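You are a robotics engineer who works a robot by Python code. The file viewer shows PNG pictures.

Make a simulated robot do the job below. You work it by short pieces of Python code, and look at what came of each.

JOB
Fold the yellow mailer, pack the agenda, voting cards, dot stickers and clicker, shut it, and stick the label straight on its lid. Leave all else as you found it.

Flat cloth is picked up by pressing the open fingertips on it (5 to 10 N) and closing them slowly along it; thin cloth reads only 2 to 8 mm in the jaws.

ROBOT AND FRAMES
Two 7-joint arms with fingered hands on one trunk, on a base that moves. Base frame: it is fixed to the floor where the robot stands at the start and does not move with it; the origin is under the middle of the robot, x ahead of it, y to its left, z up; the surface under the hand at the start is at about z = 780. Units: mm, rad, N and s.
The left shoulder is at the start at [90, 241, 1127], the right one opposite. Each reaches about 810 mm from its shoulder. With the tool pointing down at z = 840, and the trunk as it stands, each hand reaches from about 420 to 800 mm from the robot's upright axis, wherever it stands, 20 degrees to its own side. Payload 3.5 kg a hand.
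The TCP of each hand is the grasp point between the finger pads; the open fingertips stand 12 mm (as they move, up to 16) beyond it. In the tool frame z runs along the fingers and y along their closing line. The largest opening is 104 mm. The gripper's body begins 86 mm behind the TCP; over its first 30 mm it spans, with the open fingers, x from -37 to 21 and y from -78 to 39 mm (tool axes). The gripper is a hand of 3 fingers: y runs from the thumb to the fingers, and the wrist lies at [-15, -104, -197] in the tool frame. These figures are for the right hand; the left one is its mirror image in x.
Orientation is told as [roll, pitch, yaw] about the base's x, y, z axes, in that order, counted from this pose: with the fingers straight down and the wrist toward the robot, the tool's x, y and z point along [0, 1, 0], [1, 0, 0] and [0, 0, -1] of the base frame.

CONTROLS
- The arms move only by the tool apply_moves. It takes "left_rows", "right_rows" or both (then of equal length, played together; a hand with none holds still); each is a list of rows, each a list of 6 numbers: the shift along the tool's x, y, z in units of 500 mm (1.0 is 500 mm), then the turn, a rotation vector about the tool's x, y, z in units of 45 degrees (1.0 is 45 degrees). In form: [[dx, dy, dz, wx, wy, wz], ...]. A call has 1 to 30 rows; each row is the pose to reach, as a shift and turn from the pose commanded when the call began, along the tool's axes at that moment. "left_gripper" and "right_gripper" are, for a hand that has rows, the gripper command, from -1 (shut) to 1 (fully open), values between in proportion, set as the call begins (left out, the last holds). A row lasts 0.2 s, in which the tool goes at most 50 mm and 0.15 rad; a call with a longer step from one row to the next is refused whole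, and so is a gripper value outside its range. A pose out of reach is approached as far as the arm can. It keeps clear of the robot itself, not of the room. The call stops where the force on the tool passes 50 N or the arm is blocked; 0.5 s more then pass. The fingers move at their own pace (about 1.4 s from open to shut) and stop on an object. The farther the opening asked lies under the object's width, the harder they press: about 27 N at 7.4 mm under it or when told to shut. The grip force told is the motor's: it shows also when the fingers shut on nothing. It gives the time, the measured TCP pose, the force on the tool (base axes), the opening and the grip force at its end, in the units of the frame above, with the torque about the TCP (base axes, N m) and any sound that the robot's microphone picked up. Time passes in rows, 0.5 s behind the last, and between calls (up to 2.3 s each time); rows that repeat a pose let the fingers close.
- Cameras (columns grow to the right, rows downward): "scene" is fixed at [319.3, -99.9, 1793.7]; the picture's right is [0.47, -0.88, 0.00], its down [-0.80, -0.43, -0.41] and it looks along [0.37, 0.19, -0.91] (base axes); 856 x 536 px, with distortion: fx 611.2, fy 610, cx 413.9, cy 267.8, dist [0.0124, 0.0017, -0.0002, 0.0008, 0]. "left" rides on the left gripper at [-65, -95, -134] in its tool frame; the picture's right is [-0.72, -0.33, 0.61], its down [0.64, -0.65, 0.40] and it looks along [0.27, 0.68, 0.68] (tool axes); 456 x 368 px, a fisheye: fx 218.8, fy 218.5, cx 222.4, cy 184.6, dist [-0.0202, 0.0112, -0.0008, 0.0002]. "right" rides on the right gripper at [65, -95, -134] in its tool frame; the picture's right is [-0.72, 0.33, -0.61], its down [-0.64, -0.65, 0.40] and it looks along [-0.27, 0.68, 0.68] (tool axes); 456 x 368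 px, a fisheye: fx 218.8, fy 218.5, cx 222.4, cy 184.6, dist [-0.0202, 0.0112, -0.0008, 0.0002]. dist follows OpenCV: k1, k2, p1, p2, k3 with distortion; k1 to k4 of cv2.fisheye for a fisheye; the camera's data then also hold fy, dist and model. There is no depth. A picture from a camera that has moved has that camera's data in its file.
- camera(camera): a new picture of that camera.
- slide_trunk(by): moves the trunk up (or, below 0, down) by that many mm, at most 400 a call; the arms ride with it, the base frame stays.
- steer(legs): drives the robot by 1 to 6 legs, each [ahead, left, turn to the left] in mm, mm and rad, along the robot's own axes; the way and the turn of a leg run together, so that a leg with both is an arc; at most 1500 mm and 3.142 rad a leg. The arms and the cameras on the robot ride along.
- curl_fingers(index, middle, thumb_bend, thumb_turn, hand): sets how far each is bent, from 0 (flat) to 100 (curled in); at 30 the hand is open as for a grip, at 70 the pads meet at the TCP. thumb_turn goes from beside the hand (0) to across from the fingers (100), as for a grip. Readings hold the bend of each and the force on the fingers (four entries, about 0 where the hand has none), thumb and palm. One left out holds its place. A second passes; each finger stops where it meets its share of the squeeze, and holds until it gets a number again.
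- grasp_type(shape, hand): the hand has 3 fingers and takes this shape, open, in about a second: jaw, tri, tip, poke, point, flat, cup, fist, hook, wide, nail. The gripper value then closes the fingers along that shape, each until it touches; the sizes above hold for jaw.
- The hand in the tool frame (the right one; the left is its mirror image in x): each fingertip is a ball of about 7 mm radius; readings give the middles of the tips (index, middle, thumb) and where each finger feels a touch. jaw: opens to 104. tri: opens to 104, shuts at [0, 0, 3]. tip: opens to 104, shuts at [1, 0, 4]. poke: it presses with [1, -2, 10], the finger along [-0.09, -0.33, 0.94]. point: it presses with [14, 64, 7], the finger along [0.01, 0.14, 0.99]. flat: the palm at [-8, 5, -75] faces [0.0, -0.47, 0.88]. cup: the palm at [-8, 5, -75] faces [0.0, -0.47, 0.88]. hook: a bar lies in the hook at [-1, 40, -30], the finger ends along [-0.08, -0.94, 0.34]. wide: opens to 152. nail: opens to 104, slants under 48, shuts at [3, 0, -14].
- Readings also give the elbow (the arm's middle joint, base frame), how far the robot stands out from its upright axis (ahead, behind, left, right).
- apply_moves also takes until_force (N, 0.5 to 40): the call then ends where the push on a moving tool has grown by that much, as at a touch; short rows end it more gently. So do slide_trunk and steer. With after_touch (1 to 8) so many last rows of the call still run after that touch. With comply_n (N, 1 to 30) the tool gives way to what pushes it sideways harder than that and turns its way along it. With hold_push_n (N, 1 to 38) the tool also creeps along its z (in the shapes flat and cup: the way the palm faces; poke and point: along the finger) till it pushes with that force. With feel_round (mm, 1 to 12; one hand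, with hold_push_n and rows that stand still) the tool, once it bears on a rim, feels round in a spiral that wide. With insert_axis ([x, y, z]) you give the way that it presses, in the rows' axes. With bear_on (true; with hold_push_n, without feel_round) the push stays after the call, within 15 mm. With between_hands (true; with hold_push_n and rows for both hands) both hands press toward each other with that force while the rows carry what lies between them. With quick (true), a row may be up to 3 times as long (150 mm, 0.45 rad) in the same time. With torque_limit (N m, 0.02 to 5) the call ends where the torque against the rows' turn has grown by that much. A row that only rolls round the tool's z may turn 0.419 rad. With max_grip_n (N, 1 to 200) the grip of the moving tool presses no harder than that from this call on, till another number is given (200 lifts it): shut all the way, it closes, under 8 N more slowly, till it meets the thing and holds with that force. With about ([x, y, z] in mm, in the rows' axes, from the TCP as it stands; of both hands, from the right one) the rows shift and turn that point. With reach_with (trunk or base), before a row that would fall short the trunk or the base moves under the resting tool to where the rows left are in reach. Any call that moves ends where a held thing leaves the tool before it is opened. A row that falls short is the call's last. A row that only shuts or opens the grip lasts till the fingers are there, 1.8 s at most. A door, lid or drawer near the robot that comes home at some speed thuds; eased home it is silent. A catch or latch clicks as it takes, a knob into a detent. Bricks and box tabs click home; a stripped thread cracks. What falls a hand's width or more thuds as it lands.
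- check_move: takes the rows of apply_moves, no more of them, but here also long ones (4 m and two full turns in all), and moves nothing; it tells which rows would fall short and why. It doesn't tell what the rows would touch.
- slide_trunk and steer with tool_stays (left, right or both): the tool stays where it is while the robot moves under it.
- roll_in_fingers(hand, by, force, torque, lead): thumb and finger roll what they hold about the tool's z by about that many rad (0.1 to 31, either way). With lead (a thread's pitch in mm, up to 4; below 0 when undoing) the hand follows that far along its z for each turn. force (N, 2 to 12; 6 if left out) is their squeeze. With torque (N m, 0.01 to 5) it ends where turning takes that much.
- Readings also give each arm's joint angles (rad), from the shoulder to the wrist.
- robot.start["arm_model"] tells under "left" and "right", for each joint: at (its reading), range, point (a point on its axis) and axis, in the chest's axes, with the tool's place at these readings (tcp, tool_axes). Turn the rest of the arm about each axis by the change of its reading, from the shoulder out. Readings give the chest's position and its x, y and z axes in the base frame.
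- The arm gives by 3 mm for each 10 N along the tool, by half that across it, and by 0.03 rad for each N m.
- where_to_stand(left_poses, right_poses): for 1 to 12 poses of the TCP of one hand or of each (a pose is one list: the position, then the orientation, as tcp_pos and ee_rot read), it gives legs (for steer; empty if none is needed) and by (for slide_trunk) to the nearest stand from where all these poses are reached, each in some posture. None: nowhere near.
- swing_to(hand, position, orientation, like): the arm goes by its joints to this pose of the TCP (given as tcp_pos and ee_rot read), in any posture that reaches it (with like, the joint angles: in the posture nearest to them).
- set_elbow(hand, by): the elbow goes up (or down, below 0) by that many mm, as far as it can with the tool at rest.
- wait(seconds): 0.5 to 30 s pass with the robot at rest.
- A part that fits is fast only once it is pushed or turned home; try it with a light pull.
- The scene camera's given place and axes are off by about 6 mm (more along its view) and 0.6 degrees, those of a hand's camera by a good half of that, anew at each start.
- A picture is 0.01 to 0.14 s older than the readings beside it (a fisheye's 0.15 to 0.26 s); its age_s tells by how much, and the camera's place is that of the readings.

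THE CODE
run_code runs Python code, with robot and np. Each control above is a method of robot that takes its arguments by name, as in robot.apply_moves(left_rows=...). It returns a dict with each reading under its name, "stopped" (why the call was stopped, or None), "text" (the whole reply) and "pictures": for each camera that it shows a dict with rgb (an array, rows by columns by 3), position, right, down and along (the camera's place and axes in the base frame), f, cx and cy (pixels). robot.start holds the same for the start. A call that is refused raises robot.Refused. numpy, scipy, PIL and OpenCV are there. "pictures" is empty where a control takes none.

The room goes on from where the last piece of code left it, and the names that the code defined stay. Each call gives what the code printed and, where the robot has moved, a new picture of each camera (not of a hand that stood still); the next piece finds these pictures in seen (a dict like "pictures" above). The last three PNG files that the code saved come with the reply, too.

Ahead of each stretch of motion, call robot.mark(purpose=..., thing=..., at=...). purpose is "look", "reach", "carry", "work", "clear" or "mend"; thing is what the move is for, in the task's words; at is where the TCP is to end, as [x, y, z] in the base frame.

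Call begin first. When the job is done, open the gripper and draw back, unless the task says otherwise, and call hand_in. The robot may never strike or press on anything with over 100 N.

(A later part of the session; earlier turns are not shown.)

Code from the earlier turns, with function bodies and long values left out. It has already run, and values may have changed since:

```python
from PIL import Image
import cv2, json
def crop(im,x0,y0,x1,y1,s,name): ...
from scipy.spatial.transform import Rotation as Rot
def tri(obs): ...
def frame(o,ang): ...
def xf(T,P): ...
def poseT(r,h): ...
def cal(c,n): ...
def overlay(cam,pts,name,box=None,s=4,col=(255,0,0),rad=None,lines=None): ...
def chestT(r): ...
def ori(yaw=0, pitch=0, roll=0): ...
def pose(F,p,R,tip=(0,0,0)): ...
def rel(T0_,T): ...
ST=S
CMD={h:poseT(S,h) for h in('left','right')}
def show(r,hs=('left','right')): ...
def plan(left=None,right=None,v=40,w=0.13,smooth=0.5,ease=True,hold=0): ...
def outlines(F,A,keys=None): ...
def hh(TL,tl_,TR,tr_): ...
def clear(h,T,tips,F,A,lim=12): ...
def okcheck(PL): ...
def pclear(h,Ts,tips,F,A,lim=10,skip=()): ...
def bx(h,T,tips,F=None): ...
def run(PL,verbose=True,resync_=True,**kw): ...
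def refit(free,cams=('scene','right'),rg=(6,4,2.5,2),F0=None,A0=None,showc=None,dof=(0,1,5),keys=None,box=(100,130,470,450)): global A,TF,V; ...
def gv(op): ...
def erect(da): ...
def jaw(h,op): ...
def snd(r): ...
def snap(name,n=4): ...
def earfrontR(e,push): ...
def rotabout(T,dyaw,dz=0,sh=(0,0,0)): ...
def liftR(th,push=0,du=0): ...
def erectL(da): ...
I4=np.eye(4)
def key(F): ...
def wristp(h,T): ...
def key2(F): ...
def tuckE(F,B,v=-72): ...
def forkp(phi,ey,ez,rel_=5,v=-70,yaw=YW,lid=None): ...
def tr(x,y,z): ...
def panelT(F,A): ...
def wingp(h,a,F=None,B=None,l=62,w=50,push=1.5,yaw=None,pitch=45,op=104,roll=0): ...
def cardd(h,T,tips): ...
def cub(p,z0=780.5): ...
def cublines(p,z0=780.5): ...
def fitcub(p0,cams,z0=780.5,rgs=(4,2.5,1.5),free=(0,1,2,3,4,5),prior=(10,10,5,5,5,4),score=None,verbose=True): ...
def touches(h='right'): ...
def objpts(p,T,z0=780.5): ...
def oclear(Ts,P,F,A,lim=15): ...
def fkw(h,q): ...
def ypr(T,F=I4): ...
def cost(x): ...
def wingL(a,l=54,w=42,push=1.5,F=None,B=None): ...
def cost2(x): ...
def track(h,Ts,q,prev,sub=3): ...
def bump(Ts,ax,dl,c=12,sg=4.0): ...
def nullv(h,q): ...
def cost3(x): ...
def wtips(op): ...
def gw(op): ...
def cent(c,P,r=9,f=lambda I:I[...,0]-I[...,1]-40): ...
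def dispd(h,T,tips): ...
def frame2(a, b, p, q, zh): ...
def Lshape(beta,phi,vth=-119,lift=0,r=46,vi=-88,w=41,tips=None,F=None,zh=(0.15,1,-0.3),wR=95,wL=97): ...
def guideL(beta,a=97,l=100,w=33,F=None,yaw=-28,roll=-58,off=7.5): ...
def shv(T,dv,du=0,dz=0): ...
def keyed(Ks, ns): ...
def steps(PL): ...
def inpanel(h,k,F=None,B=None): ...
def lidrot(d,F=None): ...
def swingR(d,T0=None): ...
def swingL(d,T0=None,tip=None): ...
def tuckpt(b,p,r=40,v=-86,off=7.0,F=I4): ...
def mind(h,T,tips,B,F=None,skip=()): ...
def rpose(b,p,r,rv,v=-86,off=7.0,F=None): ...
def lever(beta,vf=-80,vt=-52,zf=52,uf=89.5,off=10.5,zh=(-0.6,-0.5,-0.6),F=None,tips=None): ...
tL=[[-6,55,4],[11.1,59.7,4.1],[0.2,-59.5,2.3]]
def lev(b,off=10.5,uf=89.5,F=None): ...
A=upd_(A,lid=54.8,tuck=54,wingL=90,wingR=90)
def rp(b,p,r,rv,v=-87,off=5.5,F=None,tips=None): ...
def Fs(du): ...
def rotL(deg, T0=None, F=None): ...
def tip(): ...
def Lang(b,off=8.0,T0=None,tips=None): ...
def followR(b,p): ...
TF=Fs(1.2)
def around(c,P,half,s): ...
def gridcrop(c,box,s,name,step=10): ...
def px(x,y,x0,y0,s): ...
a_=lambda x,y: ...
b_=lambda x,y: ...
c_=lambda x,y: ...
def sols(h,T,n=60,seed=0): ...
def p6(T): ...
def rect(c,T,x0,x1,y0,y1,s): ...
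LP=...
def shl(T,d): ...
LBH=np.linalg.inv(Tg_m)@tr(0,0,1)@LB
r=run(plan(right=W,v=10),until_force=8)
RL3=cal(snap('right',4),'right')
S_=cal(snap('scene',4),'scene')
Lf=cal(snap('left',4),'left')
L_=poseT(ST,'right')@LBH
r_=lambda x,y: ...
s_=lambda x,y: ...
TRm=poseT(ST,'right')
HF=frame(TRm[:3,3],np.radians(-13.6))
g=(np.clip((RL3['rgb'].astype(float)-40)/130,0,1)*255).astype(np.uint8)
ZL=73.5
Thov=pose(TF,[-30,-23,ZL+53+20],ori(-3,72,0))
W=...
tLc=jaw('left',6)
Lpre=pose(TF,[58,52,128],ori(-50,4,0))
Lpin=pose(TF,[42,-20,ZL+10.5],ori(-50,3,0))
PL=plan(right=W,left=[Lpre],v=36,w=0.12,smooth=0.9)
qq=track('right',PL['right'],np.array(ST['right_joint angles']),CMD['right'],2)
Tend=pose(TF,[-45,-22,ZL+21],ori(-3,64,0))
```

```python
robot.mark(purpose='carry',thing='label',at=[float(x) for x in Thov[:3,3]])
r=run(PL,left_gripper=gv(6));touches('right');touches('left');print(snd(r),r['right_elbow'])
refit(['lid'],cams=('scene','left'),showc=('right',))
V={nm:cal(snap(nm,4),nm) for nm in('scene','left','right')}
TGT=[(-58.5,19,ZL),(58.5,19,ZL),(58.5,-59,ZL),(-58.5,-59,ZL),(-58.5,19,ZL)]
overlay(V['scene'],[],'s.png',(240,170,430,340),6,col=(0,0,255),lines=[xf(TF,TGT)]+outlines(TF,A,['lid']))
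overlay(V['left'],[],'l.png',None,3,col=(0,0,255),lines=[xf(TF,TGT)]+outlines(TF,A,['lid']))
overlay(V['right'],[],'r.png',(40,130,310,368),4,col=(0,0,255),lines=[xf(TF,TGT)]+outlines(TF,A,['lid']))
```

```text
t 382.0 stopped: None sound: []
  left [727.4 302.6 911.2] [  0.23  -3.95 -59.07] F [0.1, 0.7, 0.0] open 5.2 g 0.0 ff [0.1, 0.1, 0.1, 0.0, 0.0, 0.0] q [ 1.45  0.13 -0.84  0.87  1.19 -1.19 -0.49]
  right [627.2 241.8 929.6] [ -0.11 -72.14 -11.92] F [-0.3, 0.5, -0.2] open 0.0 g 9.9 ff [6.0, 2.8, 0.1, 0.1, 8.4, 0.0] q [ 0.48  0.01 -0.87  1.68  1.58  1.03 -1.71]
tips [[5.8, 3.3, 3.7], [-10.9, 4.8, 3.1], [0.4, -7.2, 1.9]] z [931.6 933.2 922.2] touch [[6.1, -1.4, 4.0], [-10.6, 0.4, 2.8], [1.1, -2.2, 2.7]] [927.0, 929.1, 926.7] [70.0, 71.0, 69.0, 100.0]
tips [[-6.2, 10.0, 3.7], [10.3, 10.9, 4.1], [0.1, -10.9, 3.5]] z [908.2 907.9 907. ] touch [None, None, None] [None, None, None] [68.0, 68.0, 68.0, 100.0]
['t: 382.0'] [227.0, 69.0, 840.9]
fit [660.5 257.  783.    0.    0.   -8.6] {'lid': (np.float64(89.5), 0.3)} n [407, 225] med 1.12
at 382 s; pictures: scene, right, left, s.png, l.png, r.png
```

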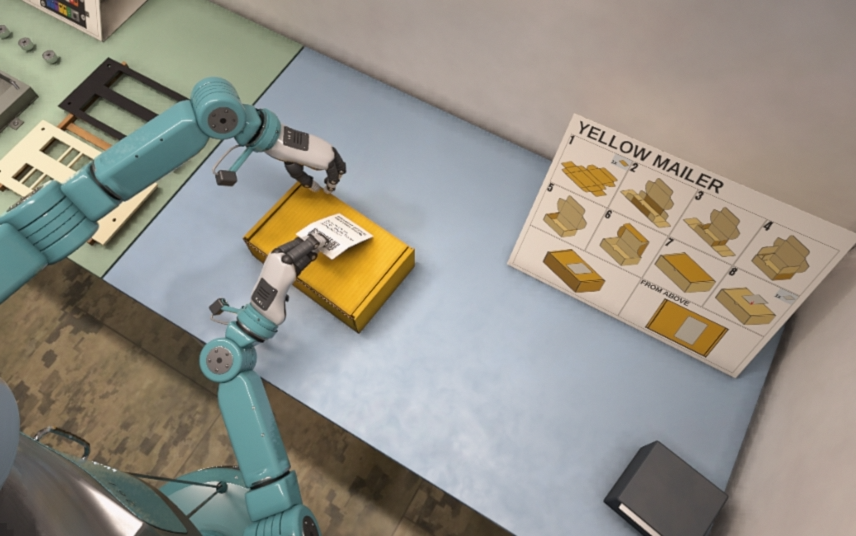

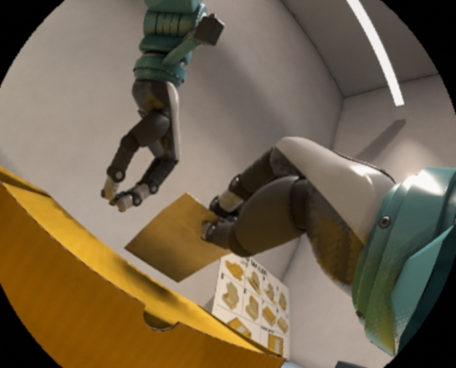

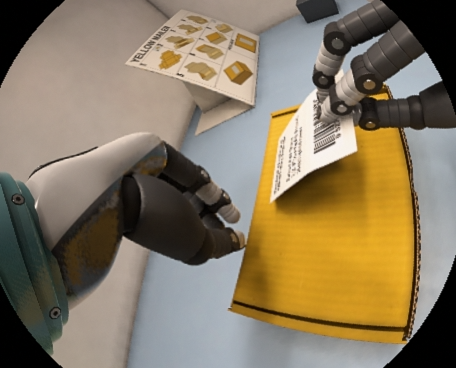

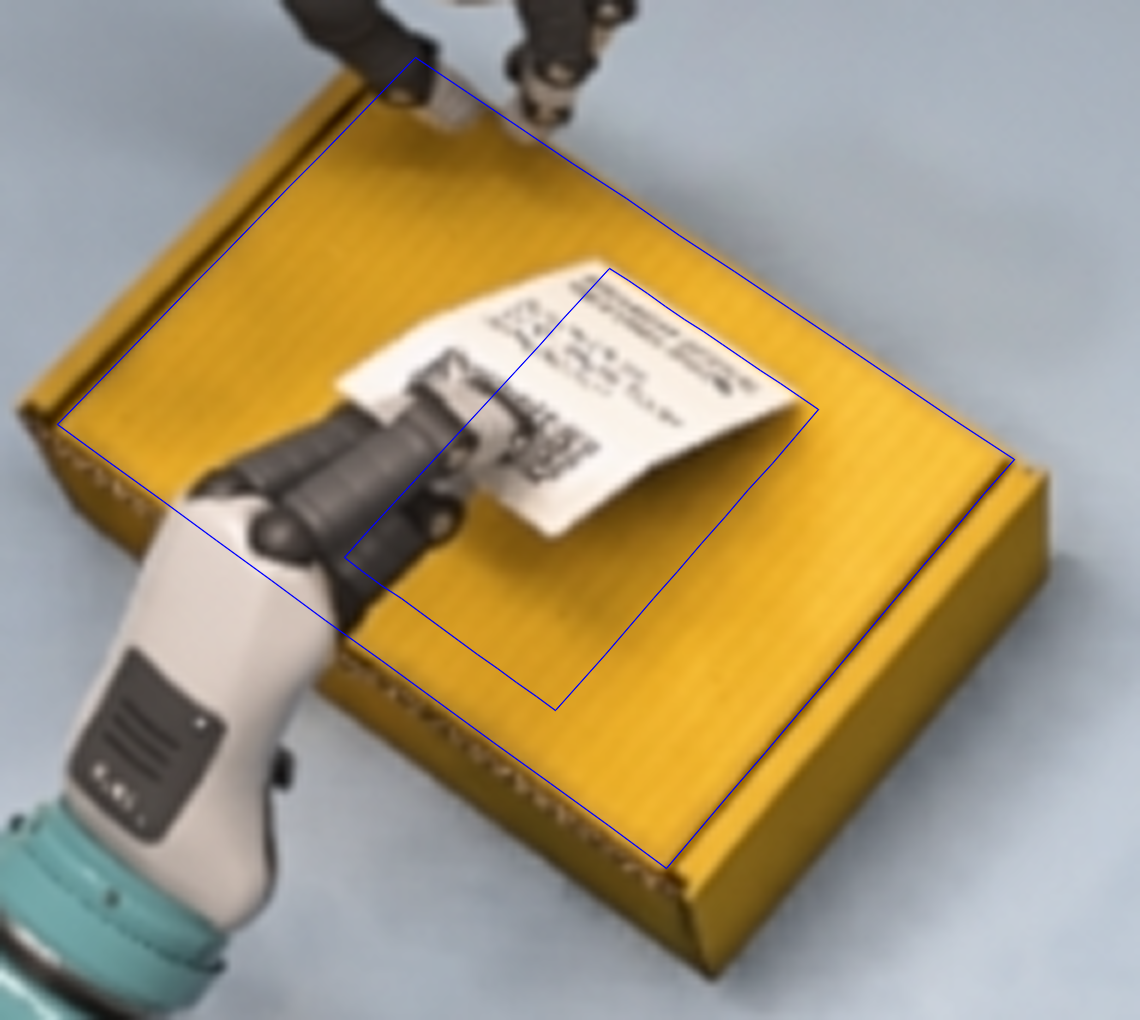

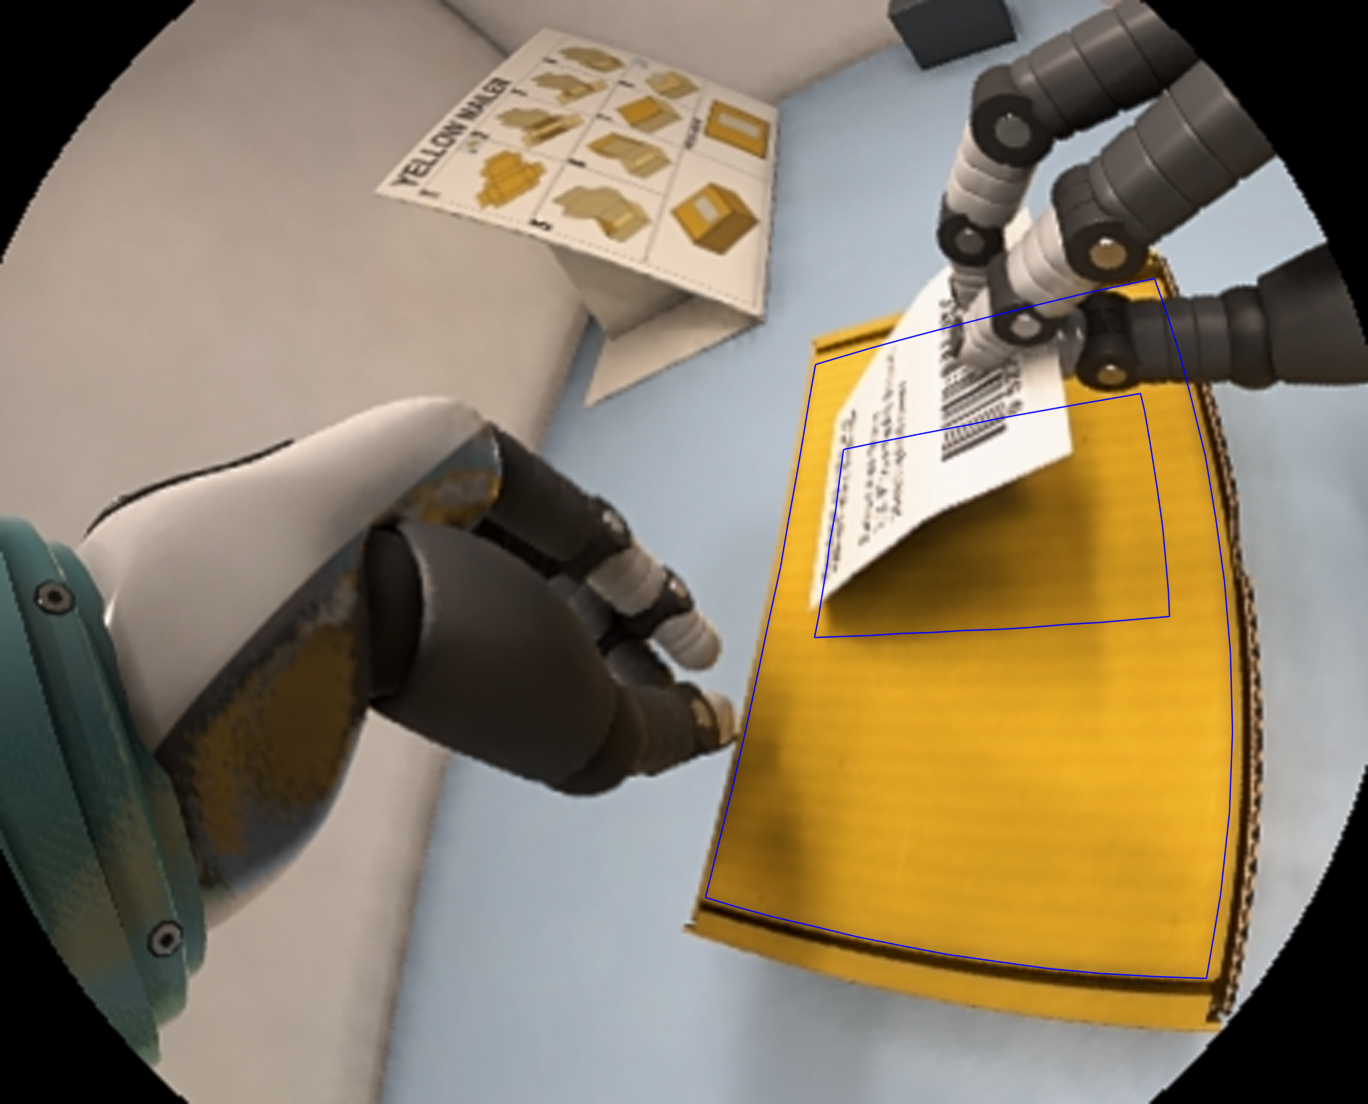

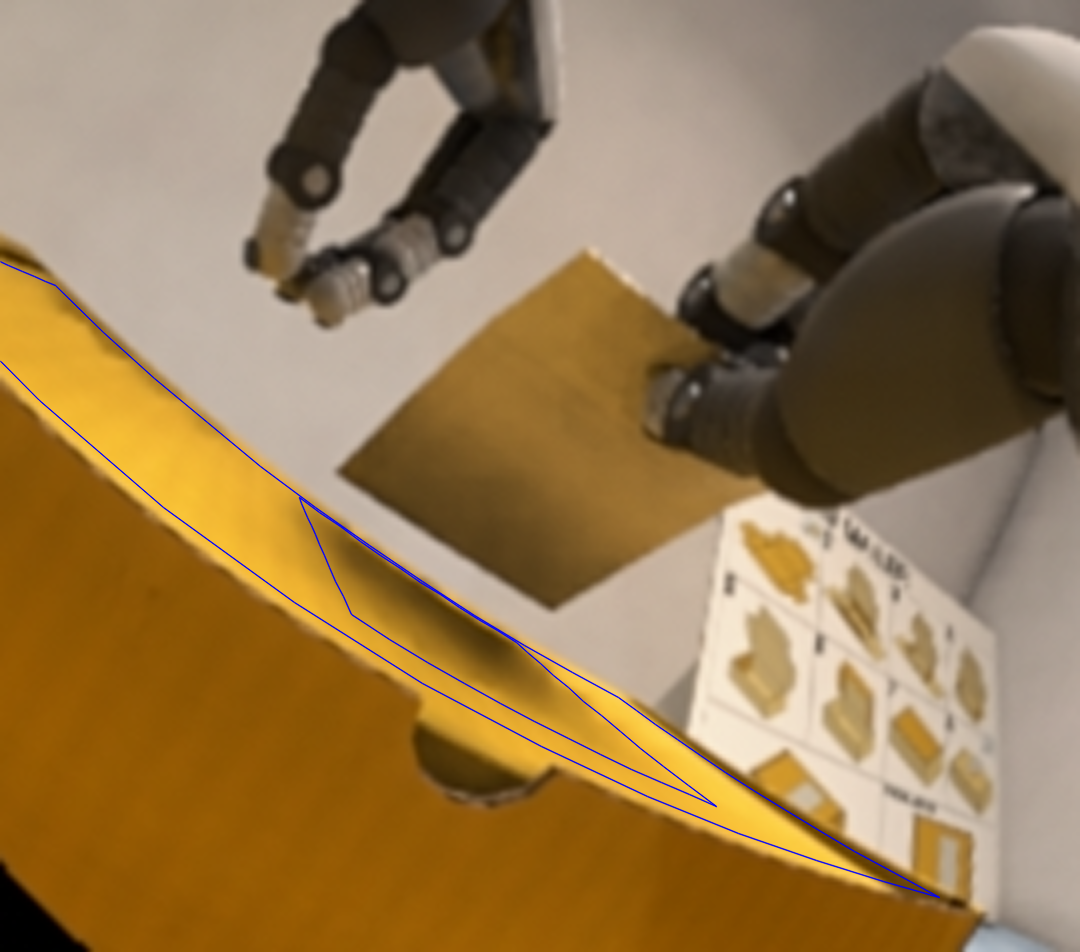

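```python
s_=lambda x,y:(V['scene'],px(x,y,240,170,6));l_=lambda x,y:(V['left'],px(x,y,0,0,3));r_=lambda x,y:(V['right'],px(x,y,40,130,4))
O={'FL':[s_(599,259),l_(811,608),r_(337,470)],'FR':[s_(802,399),l_(836,415),r_(553,610)],'NL':[s_(335,384),l_(1073,453),r_(590,247)],'NR':[s_(551,539),l_(1025,207)],'KL':[s_(432,318),l_(945,511),r_(490,322)],
 'bFL':[s_(19,410),l_(1222,1029)],'bFR':[s_(692,905),l_(1158,252),r_(985,912)],'bBR':[s_(1048,473),l_(812,343)]}
PT={}
for k,o in O.items():
    p,e=tri(o);PT[k]=xf(np.linalg.inv(TF),p);print(k,PT[k].round(1),np.round(e,1),[xf(np.linalg.inv(TF),tri([o[i],o[j]])[0]).round(1).tolist() for i,j in((0,1),(0,2),(1,2))] if len(o)>2 else '')
ang=lambda a,b,o=0:round(float(np.degrees(np.arctan2(*(PT[a]-PT[b])[[1,0]]))-o),2)
print('far edge',ang('FL','FR',90),'near edge',ang('NL','NR',90),'left',ang('FL','NL'),'right',ang('FR','NR'),'box front',ang('bFL','bFR',90),'box right',ang('bBR','bFR'))
print(xf(np.linalg.inv(TF),ST['right_tcp_pos']).round(1),ypr(poseT(ST,'right'),TF))
o=rect(V['scene'],TF@tr(0,0,ZL)@np.array([[0,1,0,0],[-1,0,0,0],[0,0,1,0],[0,0,0,1.]]),-140,140,-100,100,5).copy()
for u in(-81.5,81.5): cv2.line(o,(0,int((100-u)*5)),(1400,int((100-u)*5)),(0,0,255),1)
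for v in(-125.5,-114.5,114.5,125.5): cv2.line(o,(int((140+v)*5),0),(int((140+v)*5),1000),(0,0,255),1)
Image.fromarray(o).save('a.png')
o=rect(V['left'],TF@tr(0,0,ZL)@np.array([[0,1,0,0],[-1,0,0,0],[0,0,1,0],[0,0,0,1.]]),-140,140,-100,100,5).copy()
for u in(-81.5,81.5): cv2.line(o,(0,int((100-u)*5)),(1400,int((100-u)*5)),(0,0,255),1)
for v in(-125.5,-114.5,114.5,125.5): cv2.line(o,(int((140+v)*5),0),(int((140+v)*5),1000),(0,0,255),1)
Image.fromarray(o).save('b.png')
```

```text
FL [53.1 15.6 87.3] [1.3 1.  0.8] [[52.3, 15.6, 89.5], [53.7, 16.1, 86.9], [53.2, 14.9, 86.7]]
FR [ 52.4 -60.5  89.7] [1.1 1.4 1.4] [[51.6, -60.1, 92.1], [52.3, -59.7, 88.8], [53.9, -62.2, 88.7]]
NL [-41.3  17.7 151.4] [1.3 1.  1.1] [[-41.8, 18.1, 153.4], [-40.8, 18.2, 151.0], [-41.6, 16.9, 150.6]]
NR [-41.8 -57.5 155.3] [0.6 0.6] 
KL [ -7.6  17.1 135.8] [2.7 2.6 1.4] [[-8.6, 17.2, 138.9], [-5.5, 17.9, 135.4], [-9.2, 16.3, 134.7]]
bFL [-81.2 123.5  78. ] [1.6 1.6] 
bFR [ -80.7 -125.7   74.2] [0.5 0.8 0.6] [[-80.9, -125.7, 75.0], [-80.3, -125.5, 73.6], [-80.9, -126.0, 74.0]]
bBR [  81.2 -124.5   75. ] [0.1 0.1] 
far edge -0.59 near edge -0.37 left -1.31 right -1.82 box front 0.12 box right 0.45
[-30.6 -20.  146.6] [-3.0, 72.0, -0.0]
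at 382 s; pictures: a.png, b.png
```

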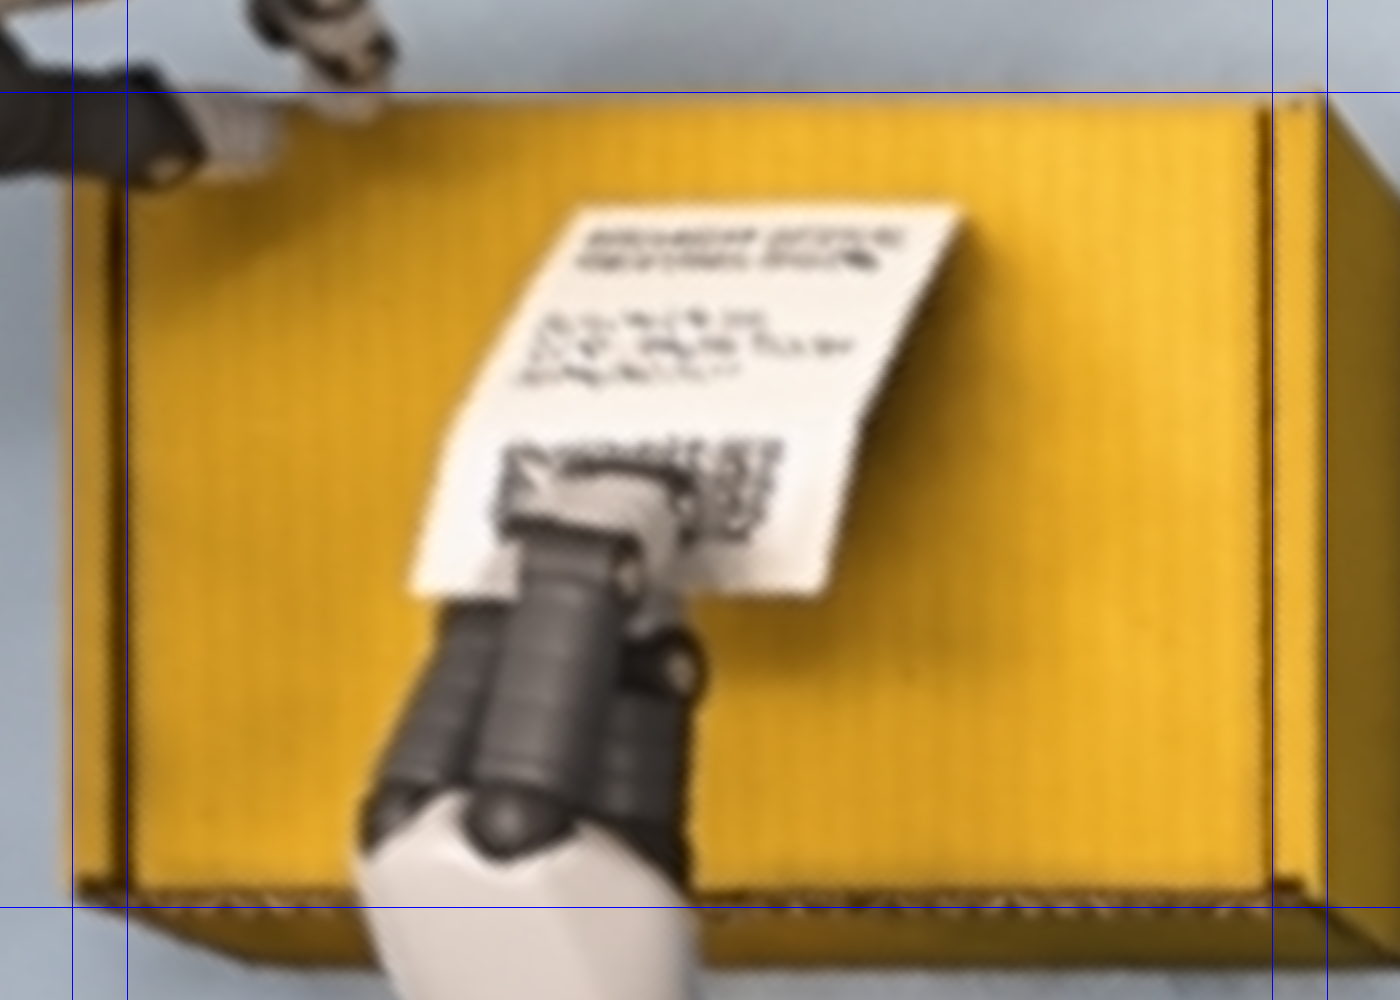

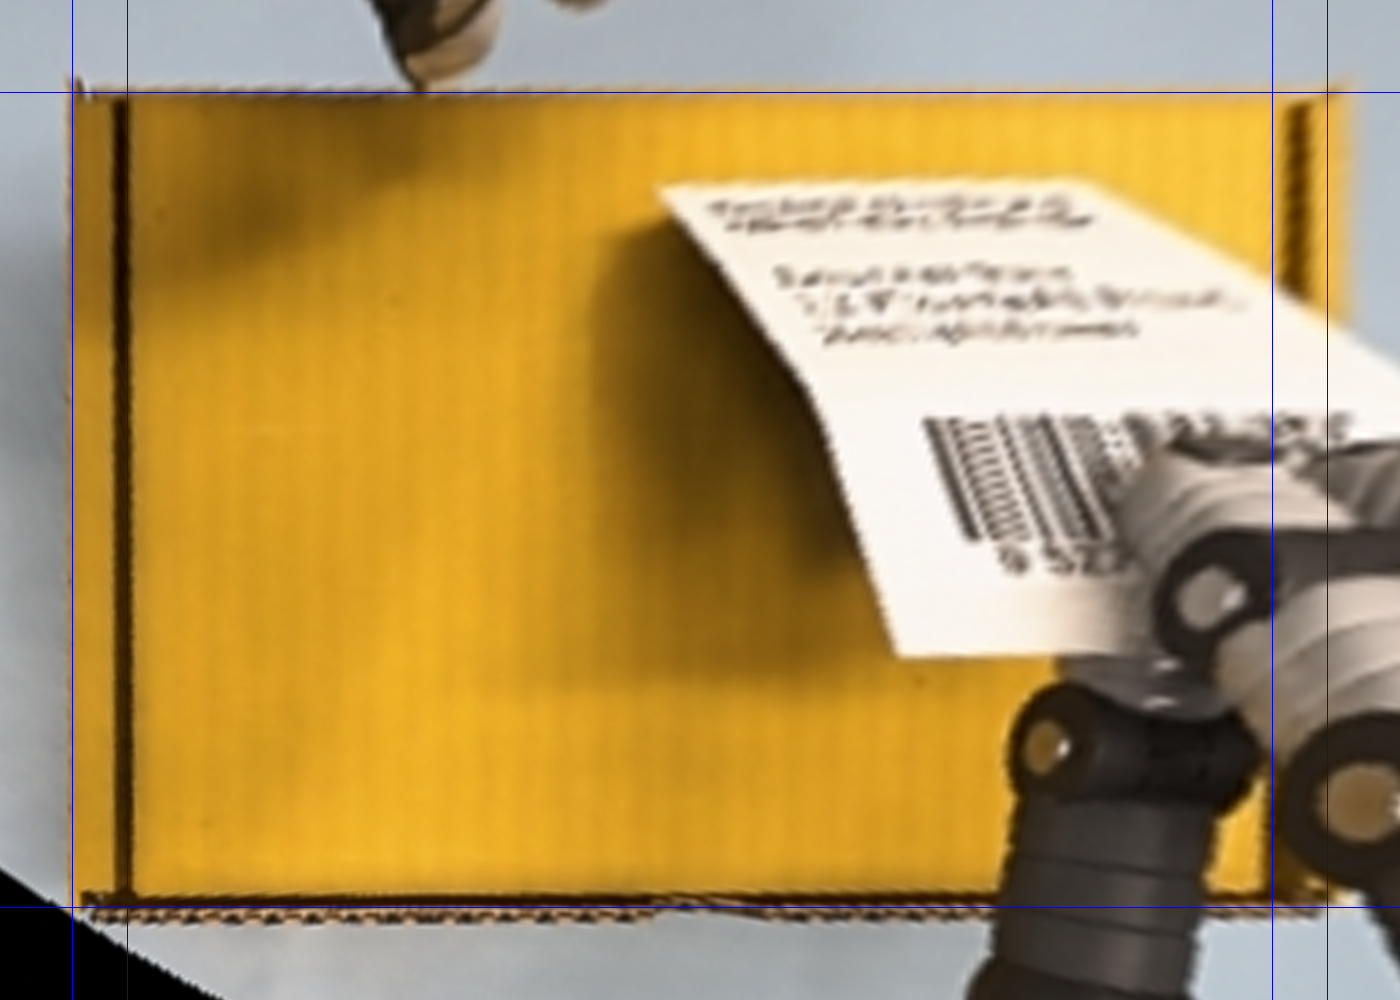

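```python
Bc=np.linalg.inv(TF)@CMD['right'];Bm=np.linalg.inv(TF)@poseT(ST,'right');dlt=Bc[:3,3]-Bm[:3,3];print(dlt.round(1))
Rfix=Rot.from_euler('z',0.55,degrees=True).as_matrix()@Rot.from_euler('x',2.1,degrees=True).as_matrix()@Bc[:3,:3]
def lay(u,h,dp): return pose(TF,np.array([u,-20,ZL+h])+dlt,Rot.from_euler('y',dp,degrees=True).as_matrix()@Rfix)
Rk=[lay(-26,66,0),lay(-25.3,58,0),lay(-33.5,45,2),lay(-38.3,32,4.5),lay(-40.5,21.5,7)]
print([ypr(T,TF) for T in Rk],clear('right',Rk[-1],ST['right_fingertips'],TF,A,20))
PL=keyed({'right':Rk},[3,3,3,3,4]);print(steps(PL))
if okcheck(PL):
    robot.mark(purpose='carry',thing='label',at=[float(x) for x in Rk[-1][:3,3]])
    r=run(PL,until_force=4);touches('right');print(snd(r))
    V={nm:cal(snap(nm,4),nm) for nm in('scene','left','right')}
    def top(c,name):
        o=rect(c,TF@tr(0,0,ZL)@np.array([[0,1,0,0],[-1,0,0,0],[0,0,1,0],[0,0,0,1.]]),-140,140,-100,100,4).copy()
        for u in(-81.5,81.5): cv2.line(o,(0,int((100-u)*4)),(1400,int((100-u)*4)),(0,0,255),1)
        for v in(-114.5,114.5): cv2.line(o,(int((140+v)*4),0),(int((140+v)*4),1000),(0,0,255),1)
        cv2.rectangle(o,(int((140-18.5)*4),int((100-58)*4)),(int((140+58.5)*4),int((100+58)*4)),(255,0,0),1)
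        Image.fromarray(o).save(name)
    top(V['scene'],'a.png');overlay(V['left'],[],'l.png',(200,50,456,368),3,col=(0,0,255),lines=[xf(TF,TGT)]);overlay(V['right'],[],'r.png',(40,130,310,368),4)
```

```text
[ 0.8 -0.8  0.1]
[[-9.0, 72.0, 7.0], [-9.0, 72.0, 7.0], [-8.0, 70.0, 6.0], [-7.0, 67.0, 5.0], [-7.0, 65.0, 4.0]] ['front-thumb 7', 'lid-thumb 5', 'tuck-thumb 8']
{'right': [5.12, 0.01]}
right 16 every row is in reach
t 385.7 stopped: None sound: []
  right [617.5 242.7 878.4] [  3.84 -64.92 -15.41] F [-0.3, -0.5, -0.8] open 0.0 g 10.4 ff [5.9, 2.7, 0.1, 0.0, 8.5, 0.0] q [ 0.42 -0.   -0.85  1.64  1.62  1.02 -1.67]
tips [[5.8, 3.3, 3.7], [-10.2, 4.6, 3.4], [0.4, -7.2, 1.9]] z [880.  880.8 871.1] touch [[5.9, -0.8, 2.1], [-10.9, 0.0, 2.2], [0.5, -2.2, 3.2]] [877.0, 877.2, 875.1] [70.0, 71.0, 69.0, 100.0]
['t: 385.7']
at 386 s; pictures: scene, right, a.png, l.png, r.png
```

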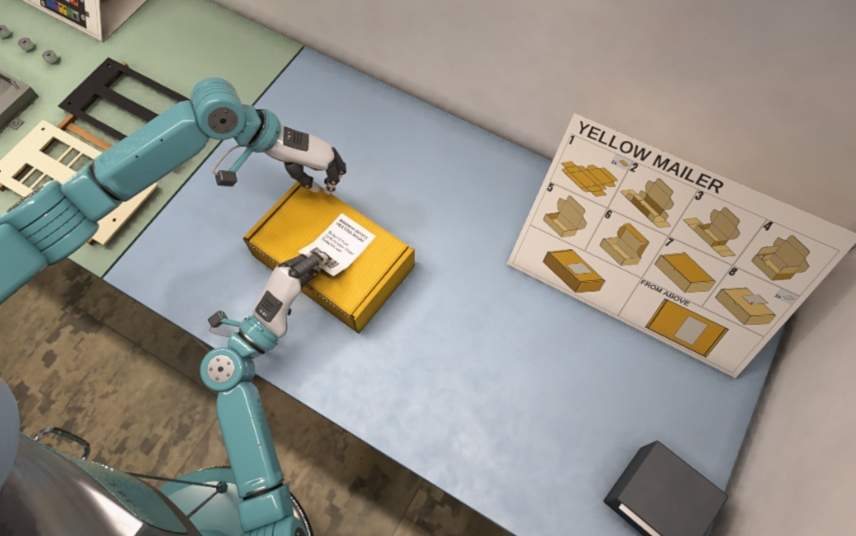

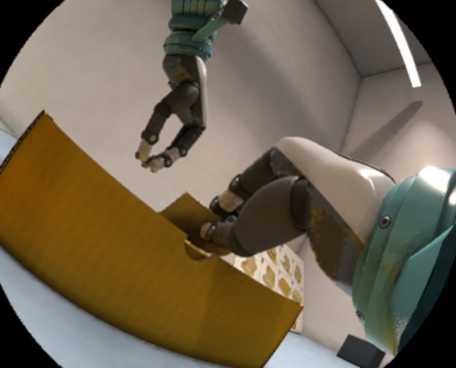

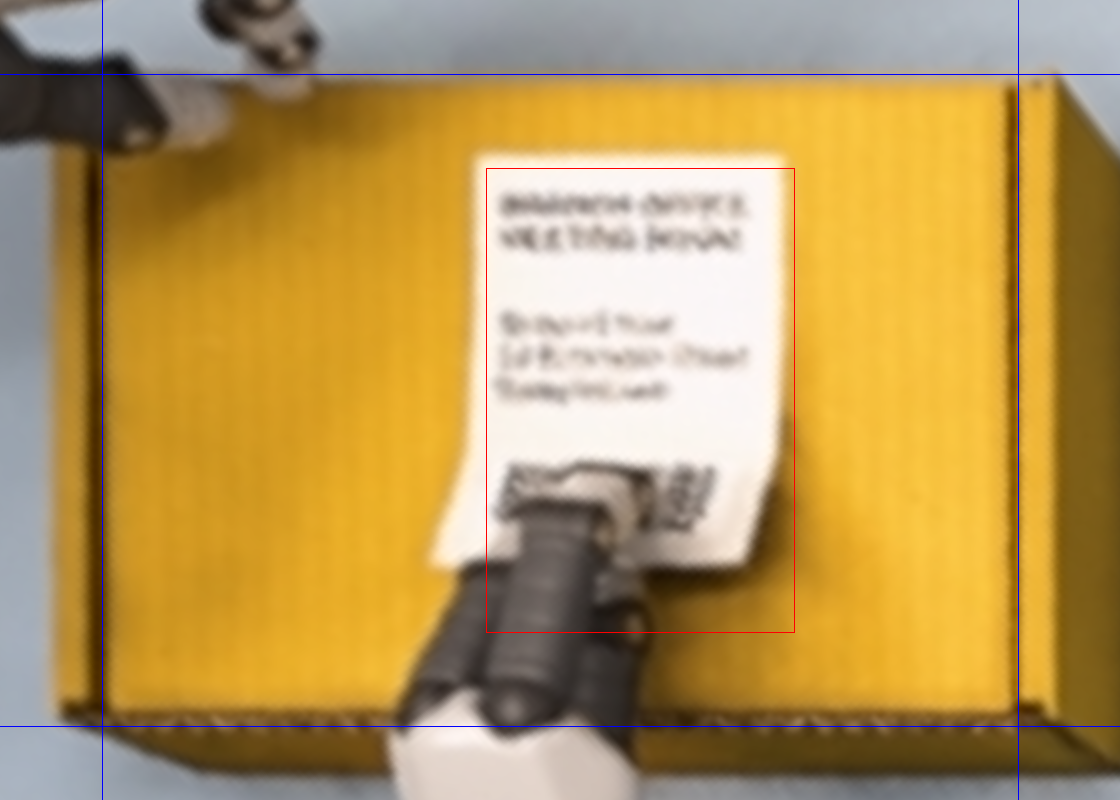

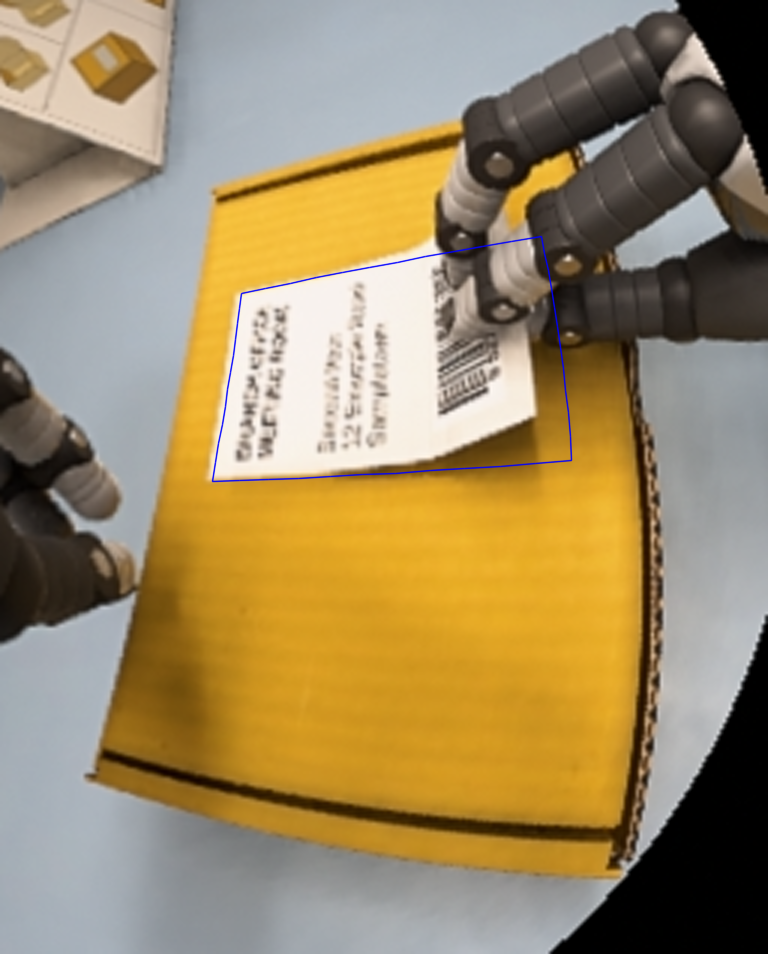

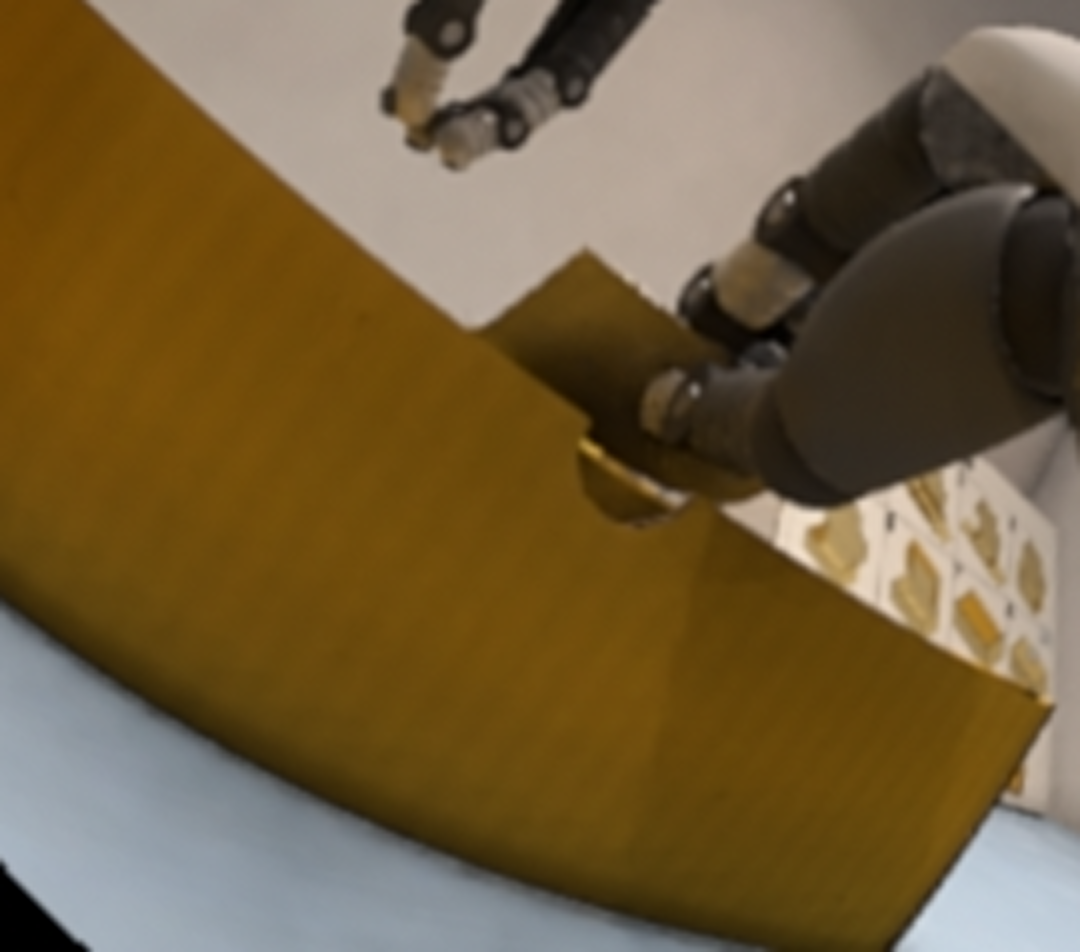

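```python
def lp(u,v,h,yaw=-50): return pose(TF,[u,v,ZL+9.5+h],ori(yaw,3,0))
PL=plan(left=[lp(46,-10,20),lp(42,-19,3)],v=22,smooth=0.6);print(steps(PL))
robot.mark(purpose='work',thing='label',at=[float(x) for x in lp(42,-19,0)[:3,3]])
r=run(PL)
r=run({'left':[CMD['left']]*6},hold_push_n=8);touches('left');print(snd(r));show(r,['right'])
print(bx('left',poseT(ST,'left'),ST['left_fingertips']))
V={nm:cal(snap(nm,3),nm) for nm in('scene','left')};top(V['scene'],'a.png');overlay(V['left'],[],'l.png',(150,50,456,368),3,col=(0,0,255),lines=[xf(TF,TGT)])
```

```text
{'left': [17.95, 0.0]}
t 387.3 stopped: None sound: []
  left [699.3 232.8 871.2] [  0.11  -3.09 -58.5 ] F [0.3, 2.4, 6.3] open 5.2 g 0.0 ff [0.0, 0.0, 0.0, 0.1, 6.0, 0.0] q [ 1.38  0.01 -0.91  0.89  1.07 -1.1  -0.35]
t 388.7 stopped: None sound: []
  left [699.2 232.9 870.7] [  0.17  -3.09 -58.5 ] F [1.3, 3.1, 8.9] open 5.2 g 0.1 ff [0.0, 0.1, 0.0, 0.0, 8.8, 0.1] q [ 1.38  0.01 -0.91  0.89  1.07 -1.1  -0.35]
tips [[-6.2, 10.0, 3.7], [10.3, 10.9, 4.1], [-0.3, -11.3, 3.2]] z [867.5 867.2 866.9] touch [None, None, [-2.7, -14.0, 11.9]] [None, None, 858.1] [68.0, 68.0, 68.0, 100.0]
['t: 388.7']
t 388.7 stopped: None sound: []
  right [617.3 242.7 878.5] [  3.72 -65.03 -15.3 ] F [0.7, -0.2, 0.5] open 0.0 g 10.1 ff [5.9, 2.7, 0.0, 0.1, 8.3, 0.1] q [ 0.42 -0.   -0.85  1.64  1.62  1.02 -1.67]
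[[44.0, -30.0, 85.0], [57.0, -20.0, 84.0], [35.0, -10.0, 84.0]]
at 389 s; pictures: scene, left, a.png, l.png
```

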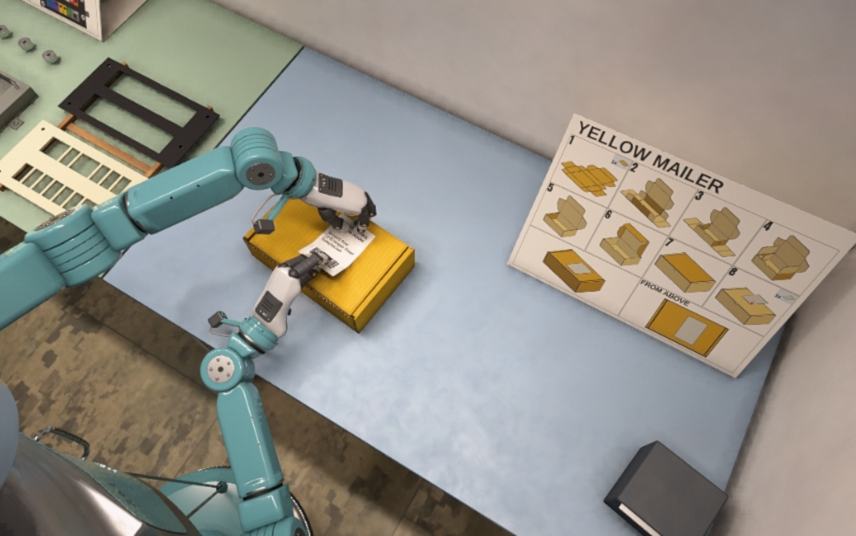

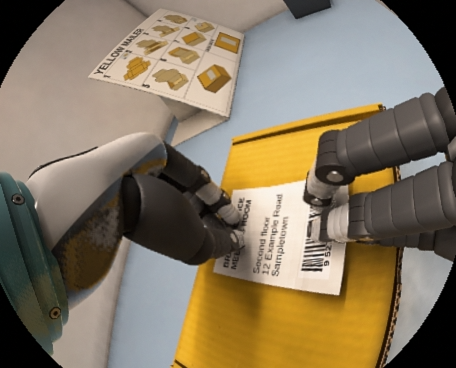

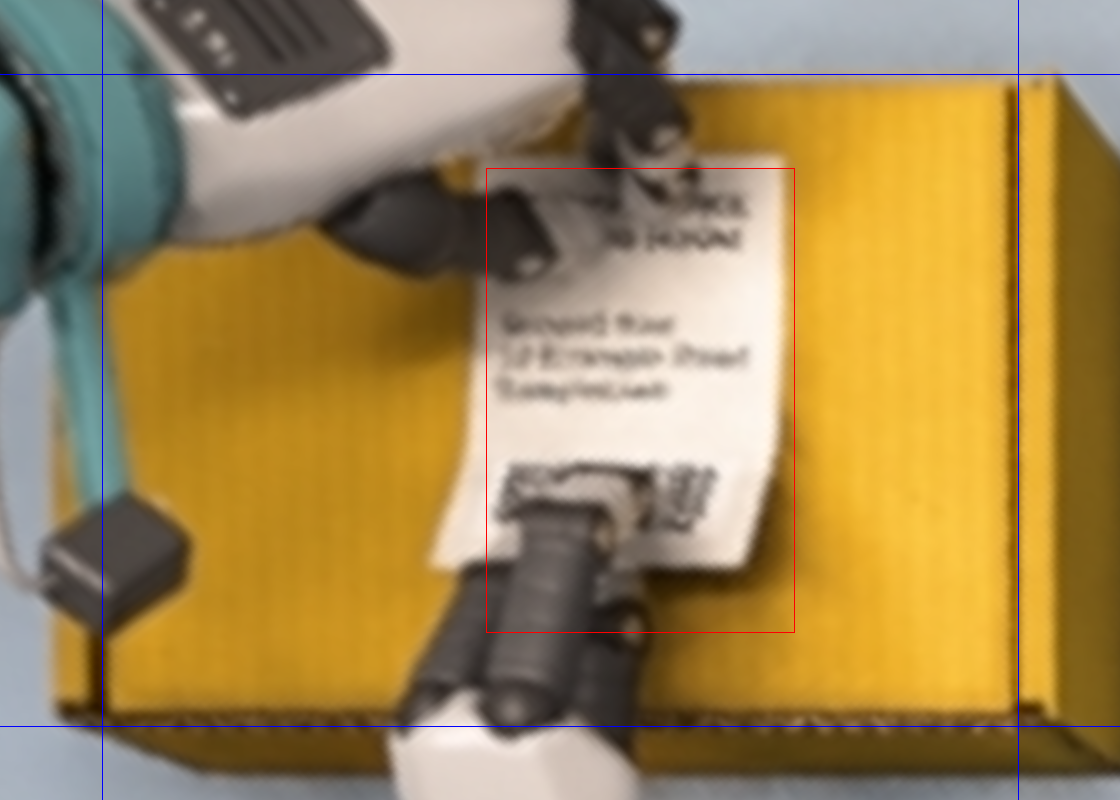

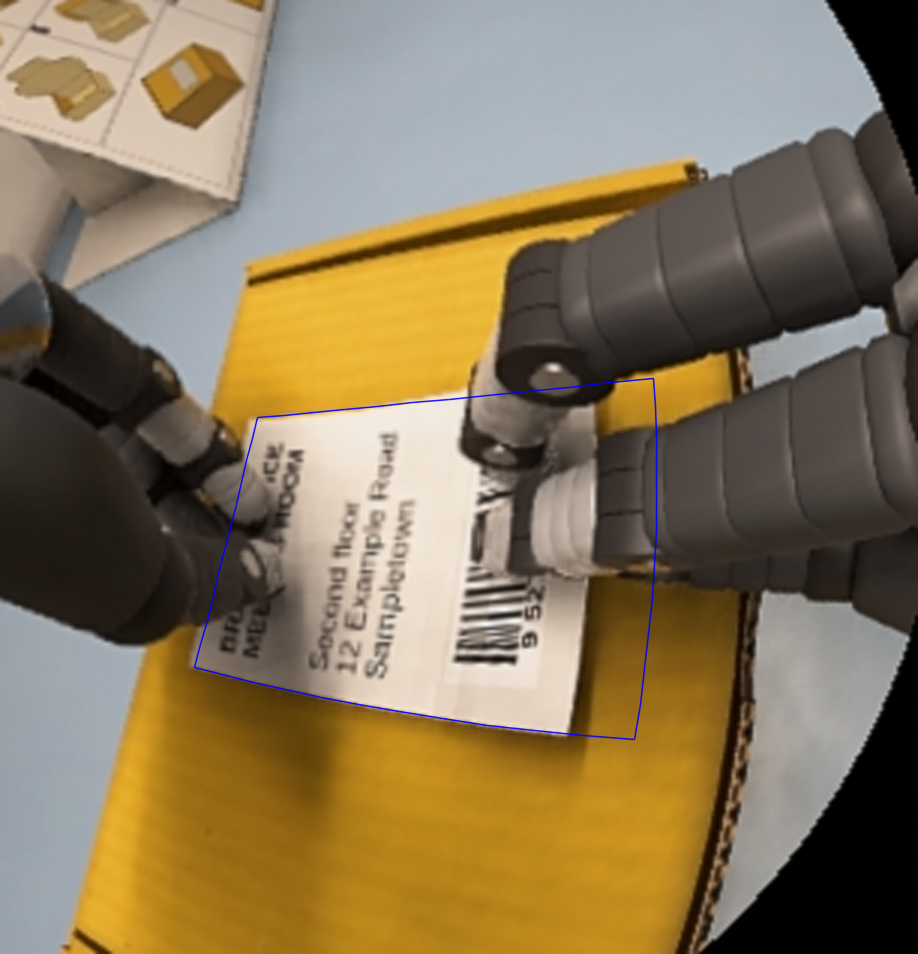

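```python
R0_=CMD['right'];Rk=[shv(R0_,0,0,1),shv(R0_,0,0,1.5),shv(R0_,0,-18,2.5),shv(R0_,-3,-48,8)]
print(clear('right',Rk[1],jaw('right',10),TF,A,10),clear('right',Rk[2],jaw('right',10),TF,A,10))
robot.mark(purpose='clear',thing='label',at=[float(x) for x in Rk[-1][:3,3]])
r=run(keyed({'right':Rk},[1,3,3,3]),right_gripper=gw(10));touches('right');print(snd(r));show(r,['left'])
V={nm:cal(snap(nm,3),nm) for nm in('scene','left','right')};top(V['scene'],'a.png');overlay(V['left'],[],'l.png',(150,50,456,368),3,col=(0,0,255),lines=[xf(TF,TGT)]);overlay(V['right'],[],'r.png',(40,130,310,368),4)
```

```text
['front-thumb 5', 'lid-thumb 1', 'tuck-thumb 6'] ['front-thumb 3', 'lid-thumb 1', 'tuck-thumb 4']
t 393.0 stopped: None sound: []
  right [570.  247.3 884.9] [  3.84 -65.03 -15.41] F [0.3, 0.0, -0.3] open 4.3 g 0.1 ff [0.0, 0.1, 0.0, 0.0, 0.3, 0.0] q [ 0.31  0.02 -0.92  1.79  1.58  1.08 -1.74]
tips [[6.3, 6.7, 4.6], [-10.3, 11.0, 2.6], [0.0, -12.6, 3.6]] z [889.2 893.5 872. ] touch [None, None, [0.1, -5.0, 1.3]] [None, None, 879.8] [65.0, 68.0, 66.0, 100.0]
['t: 393.0']
t 393.0 stopped: None sound: []
  left [698.  231.1 870.1] [  0.06  -3.15 -58.56] F [-1.1, -0.7, 7.0] open 6.7 g 0.1 ff [0.0, 0.0, 0.0, 0.1, 6.3, 0.1] q [ 1.38  0.01 -0.91  0.89  1.07 -1.1  -0.34]
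at 393 s; pictures: scene, right, a.png, l.png, r.png
```

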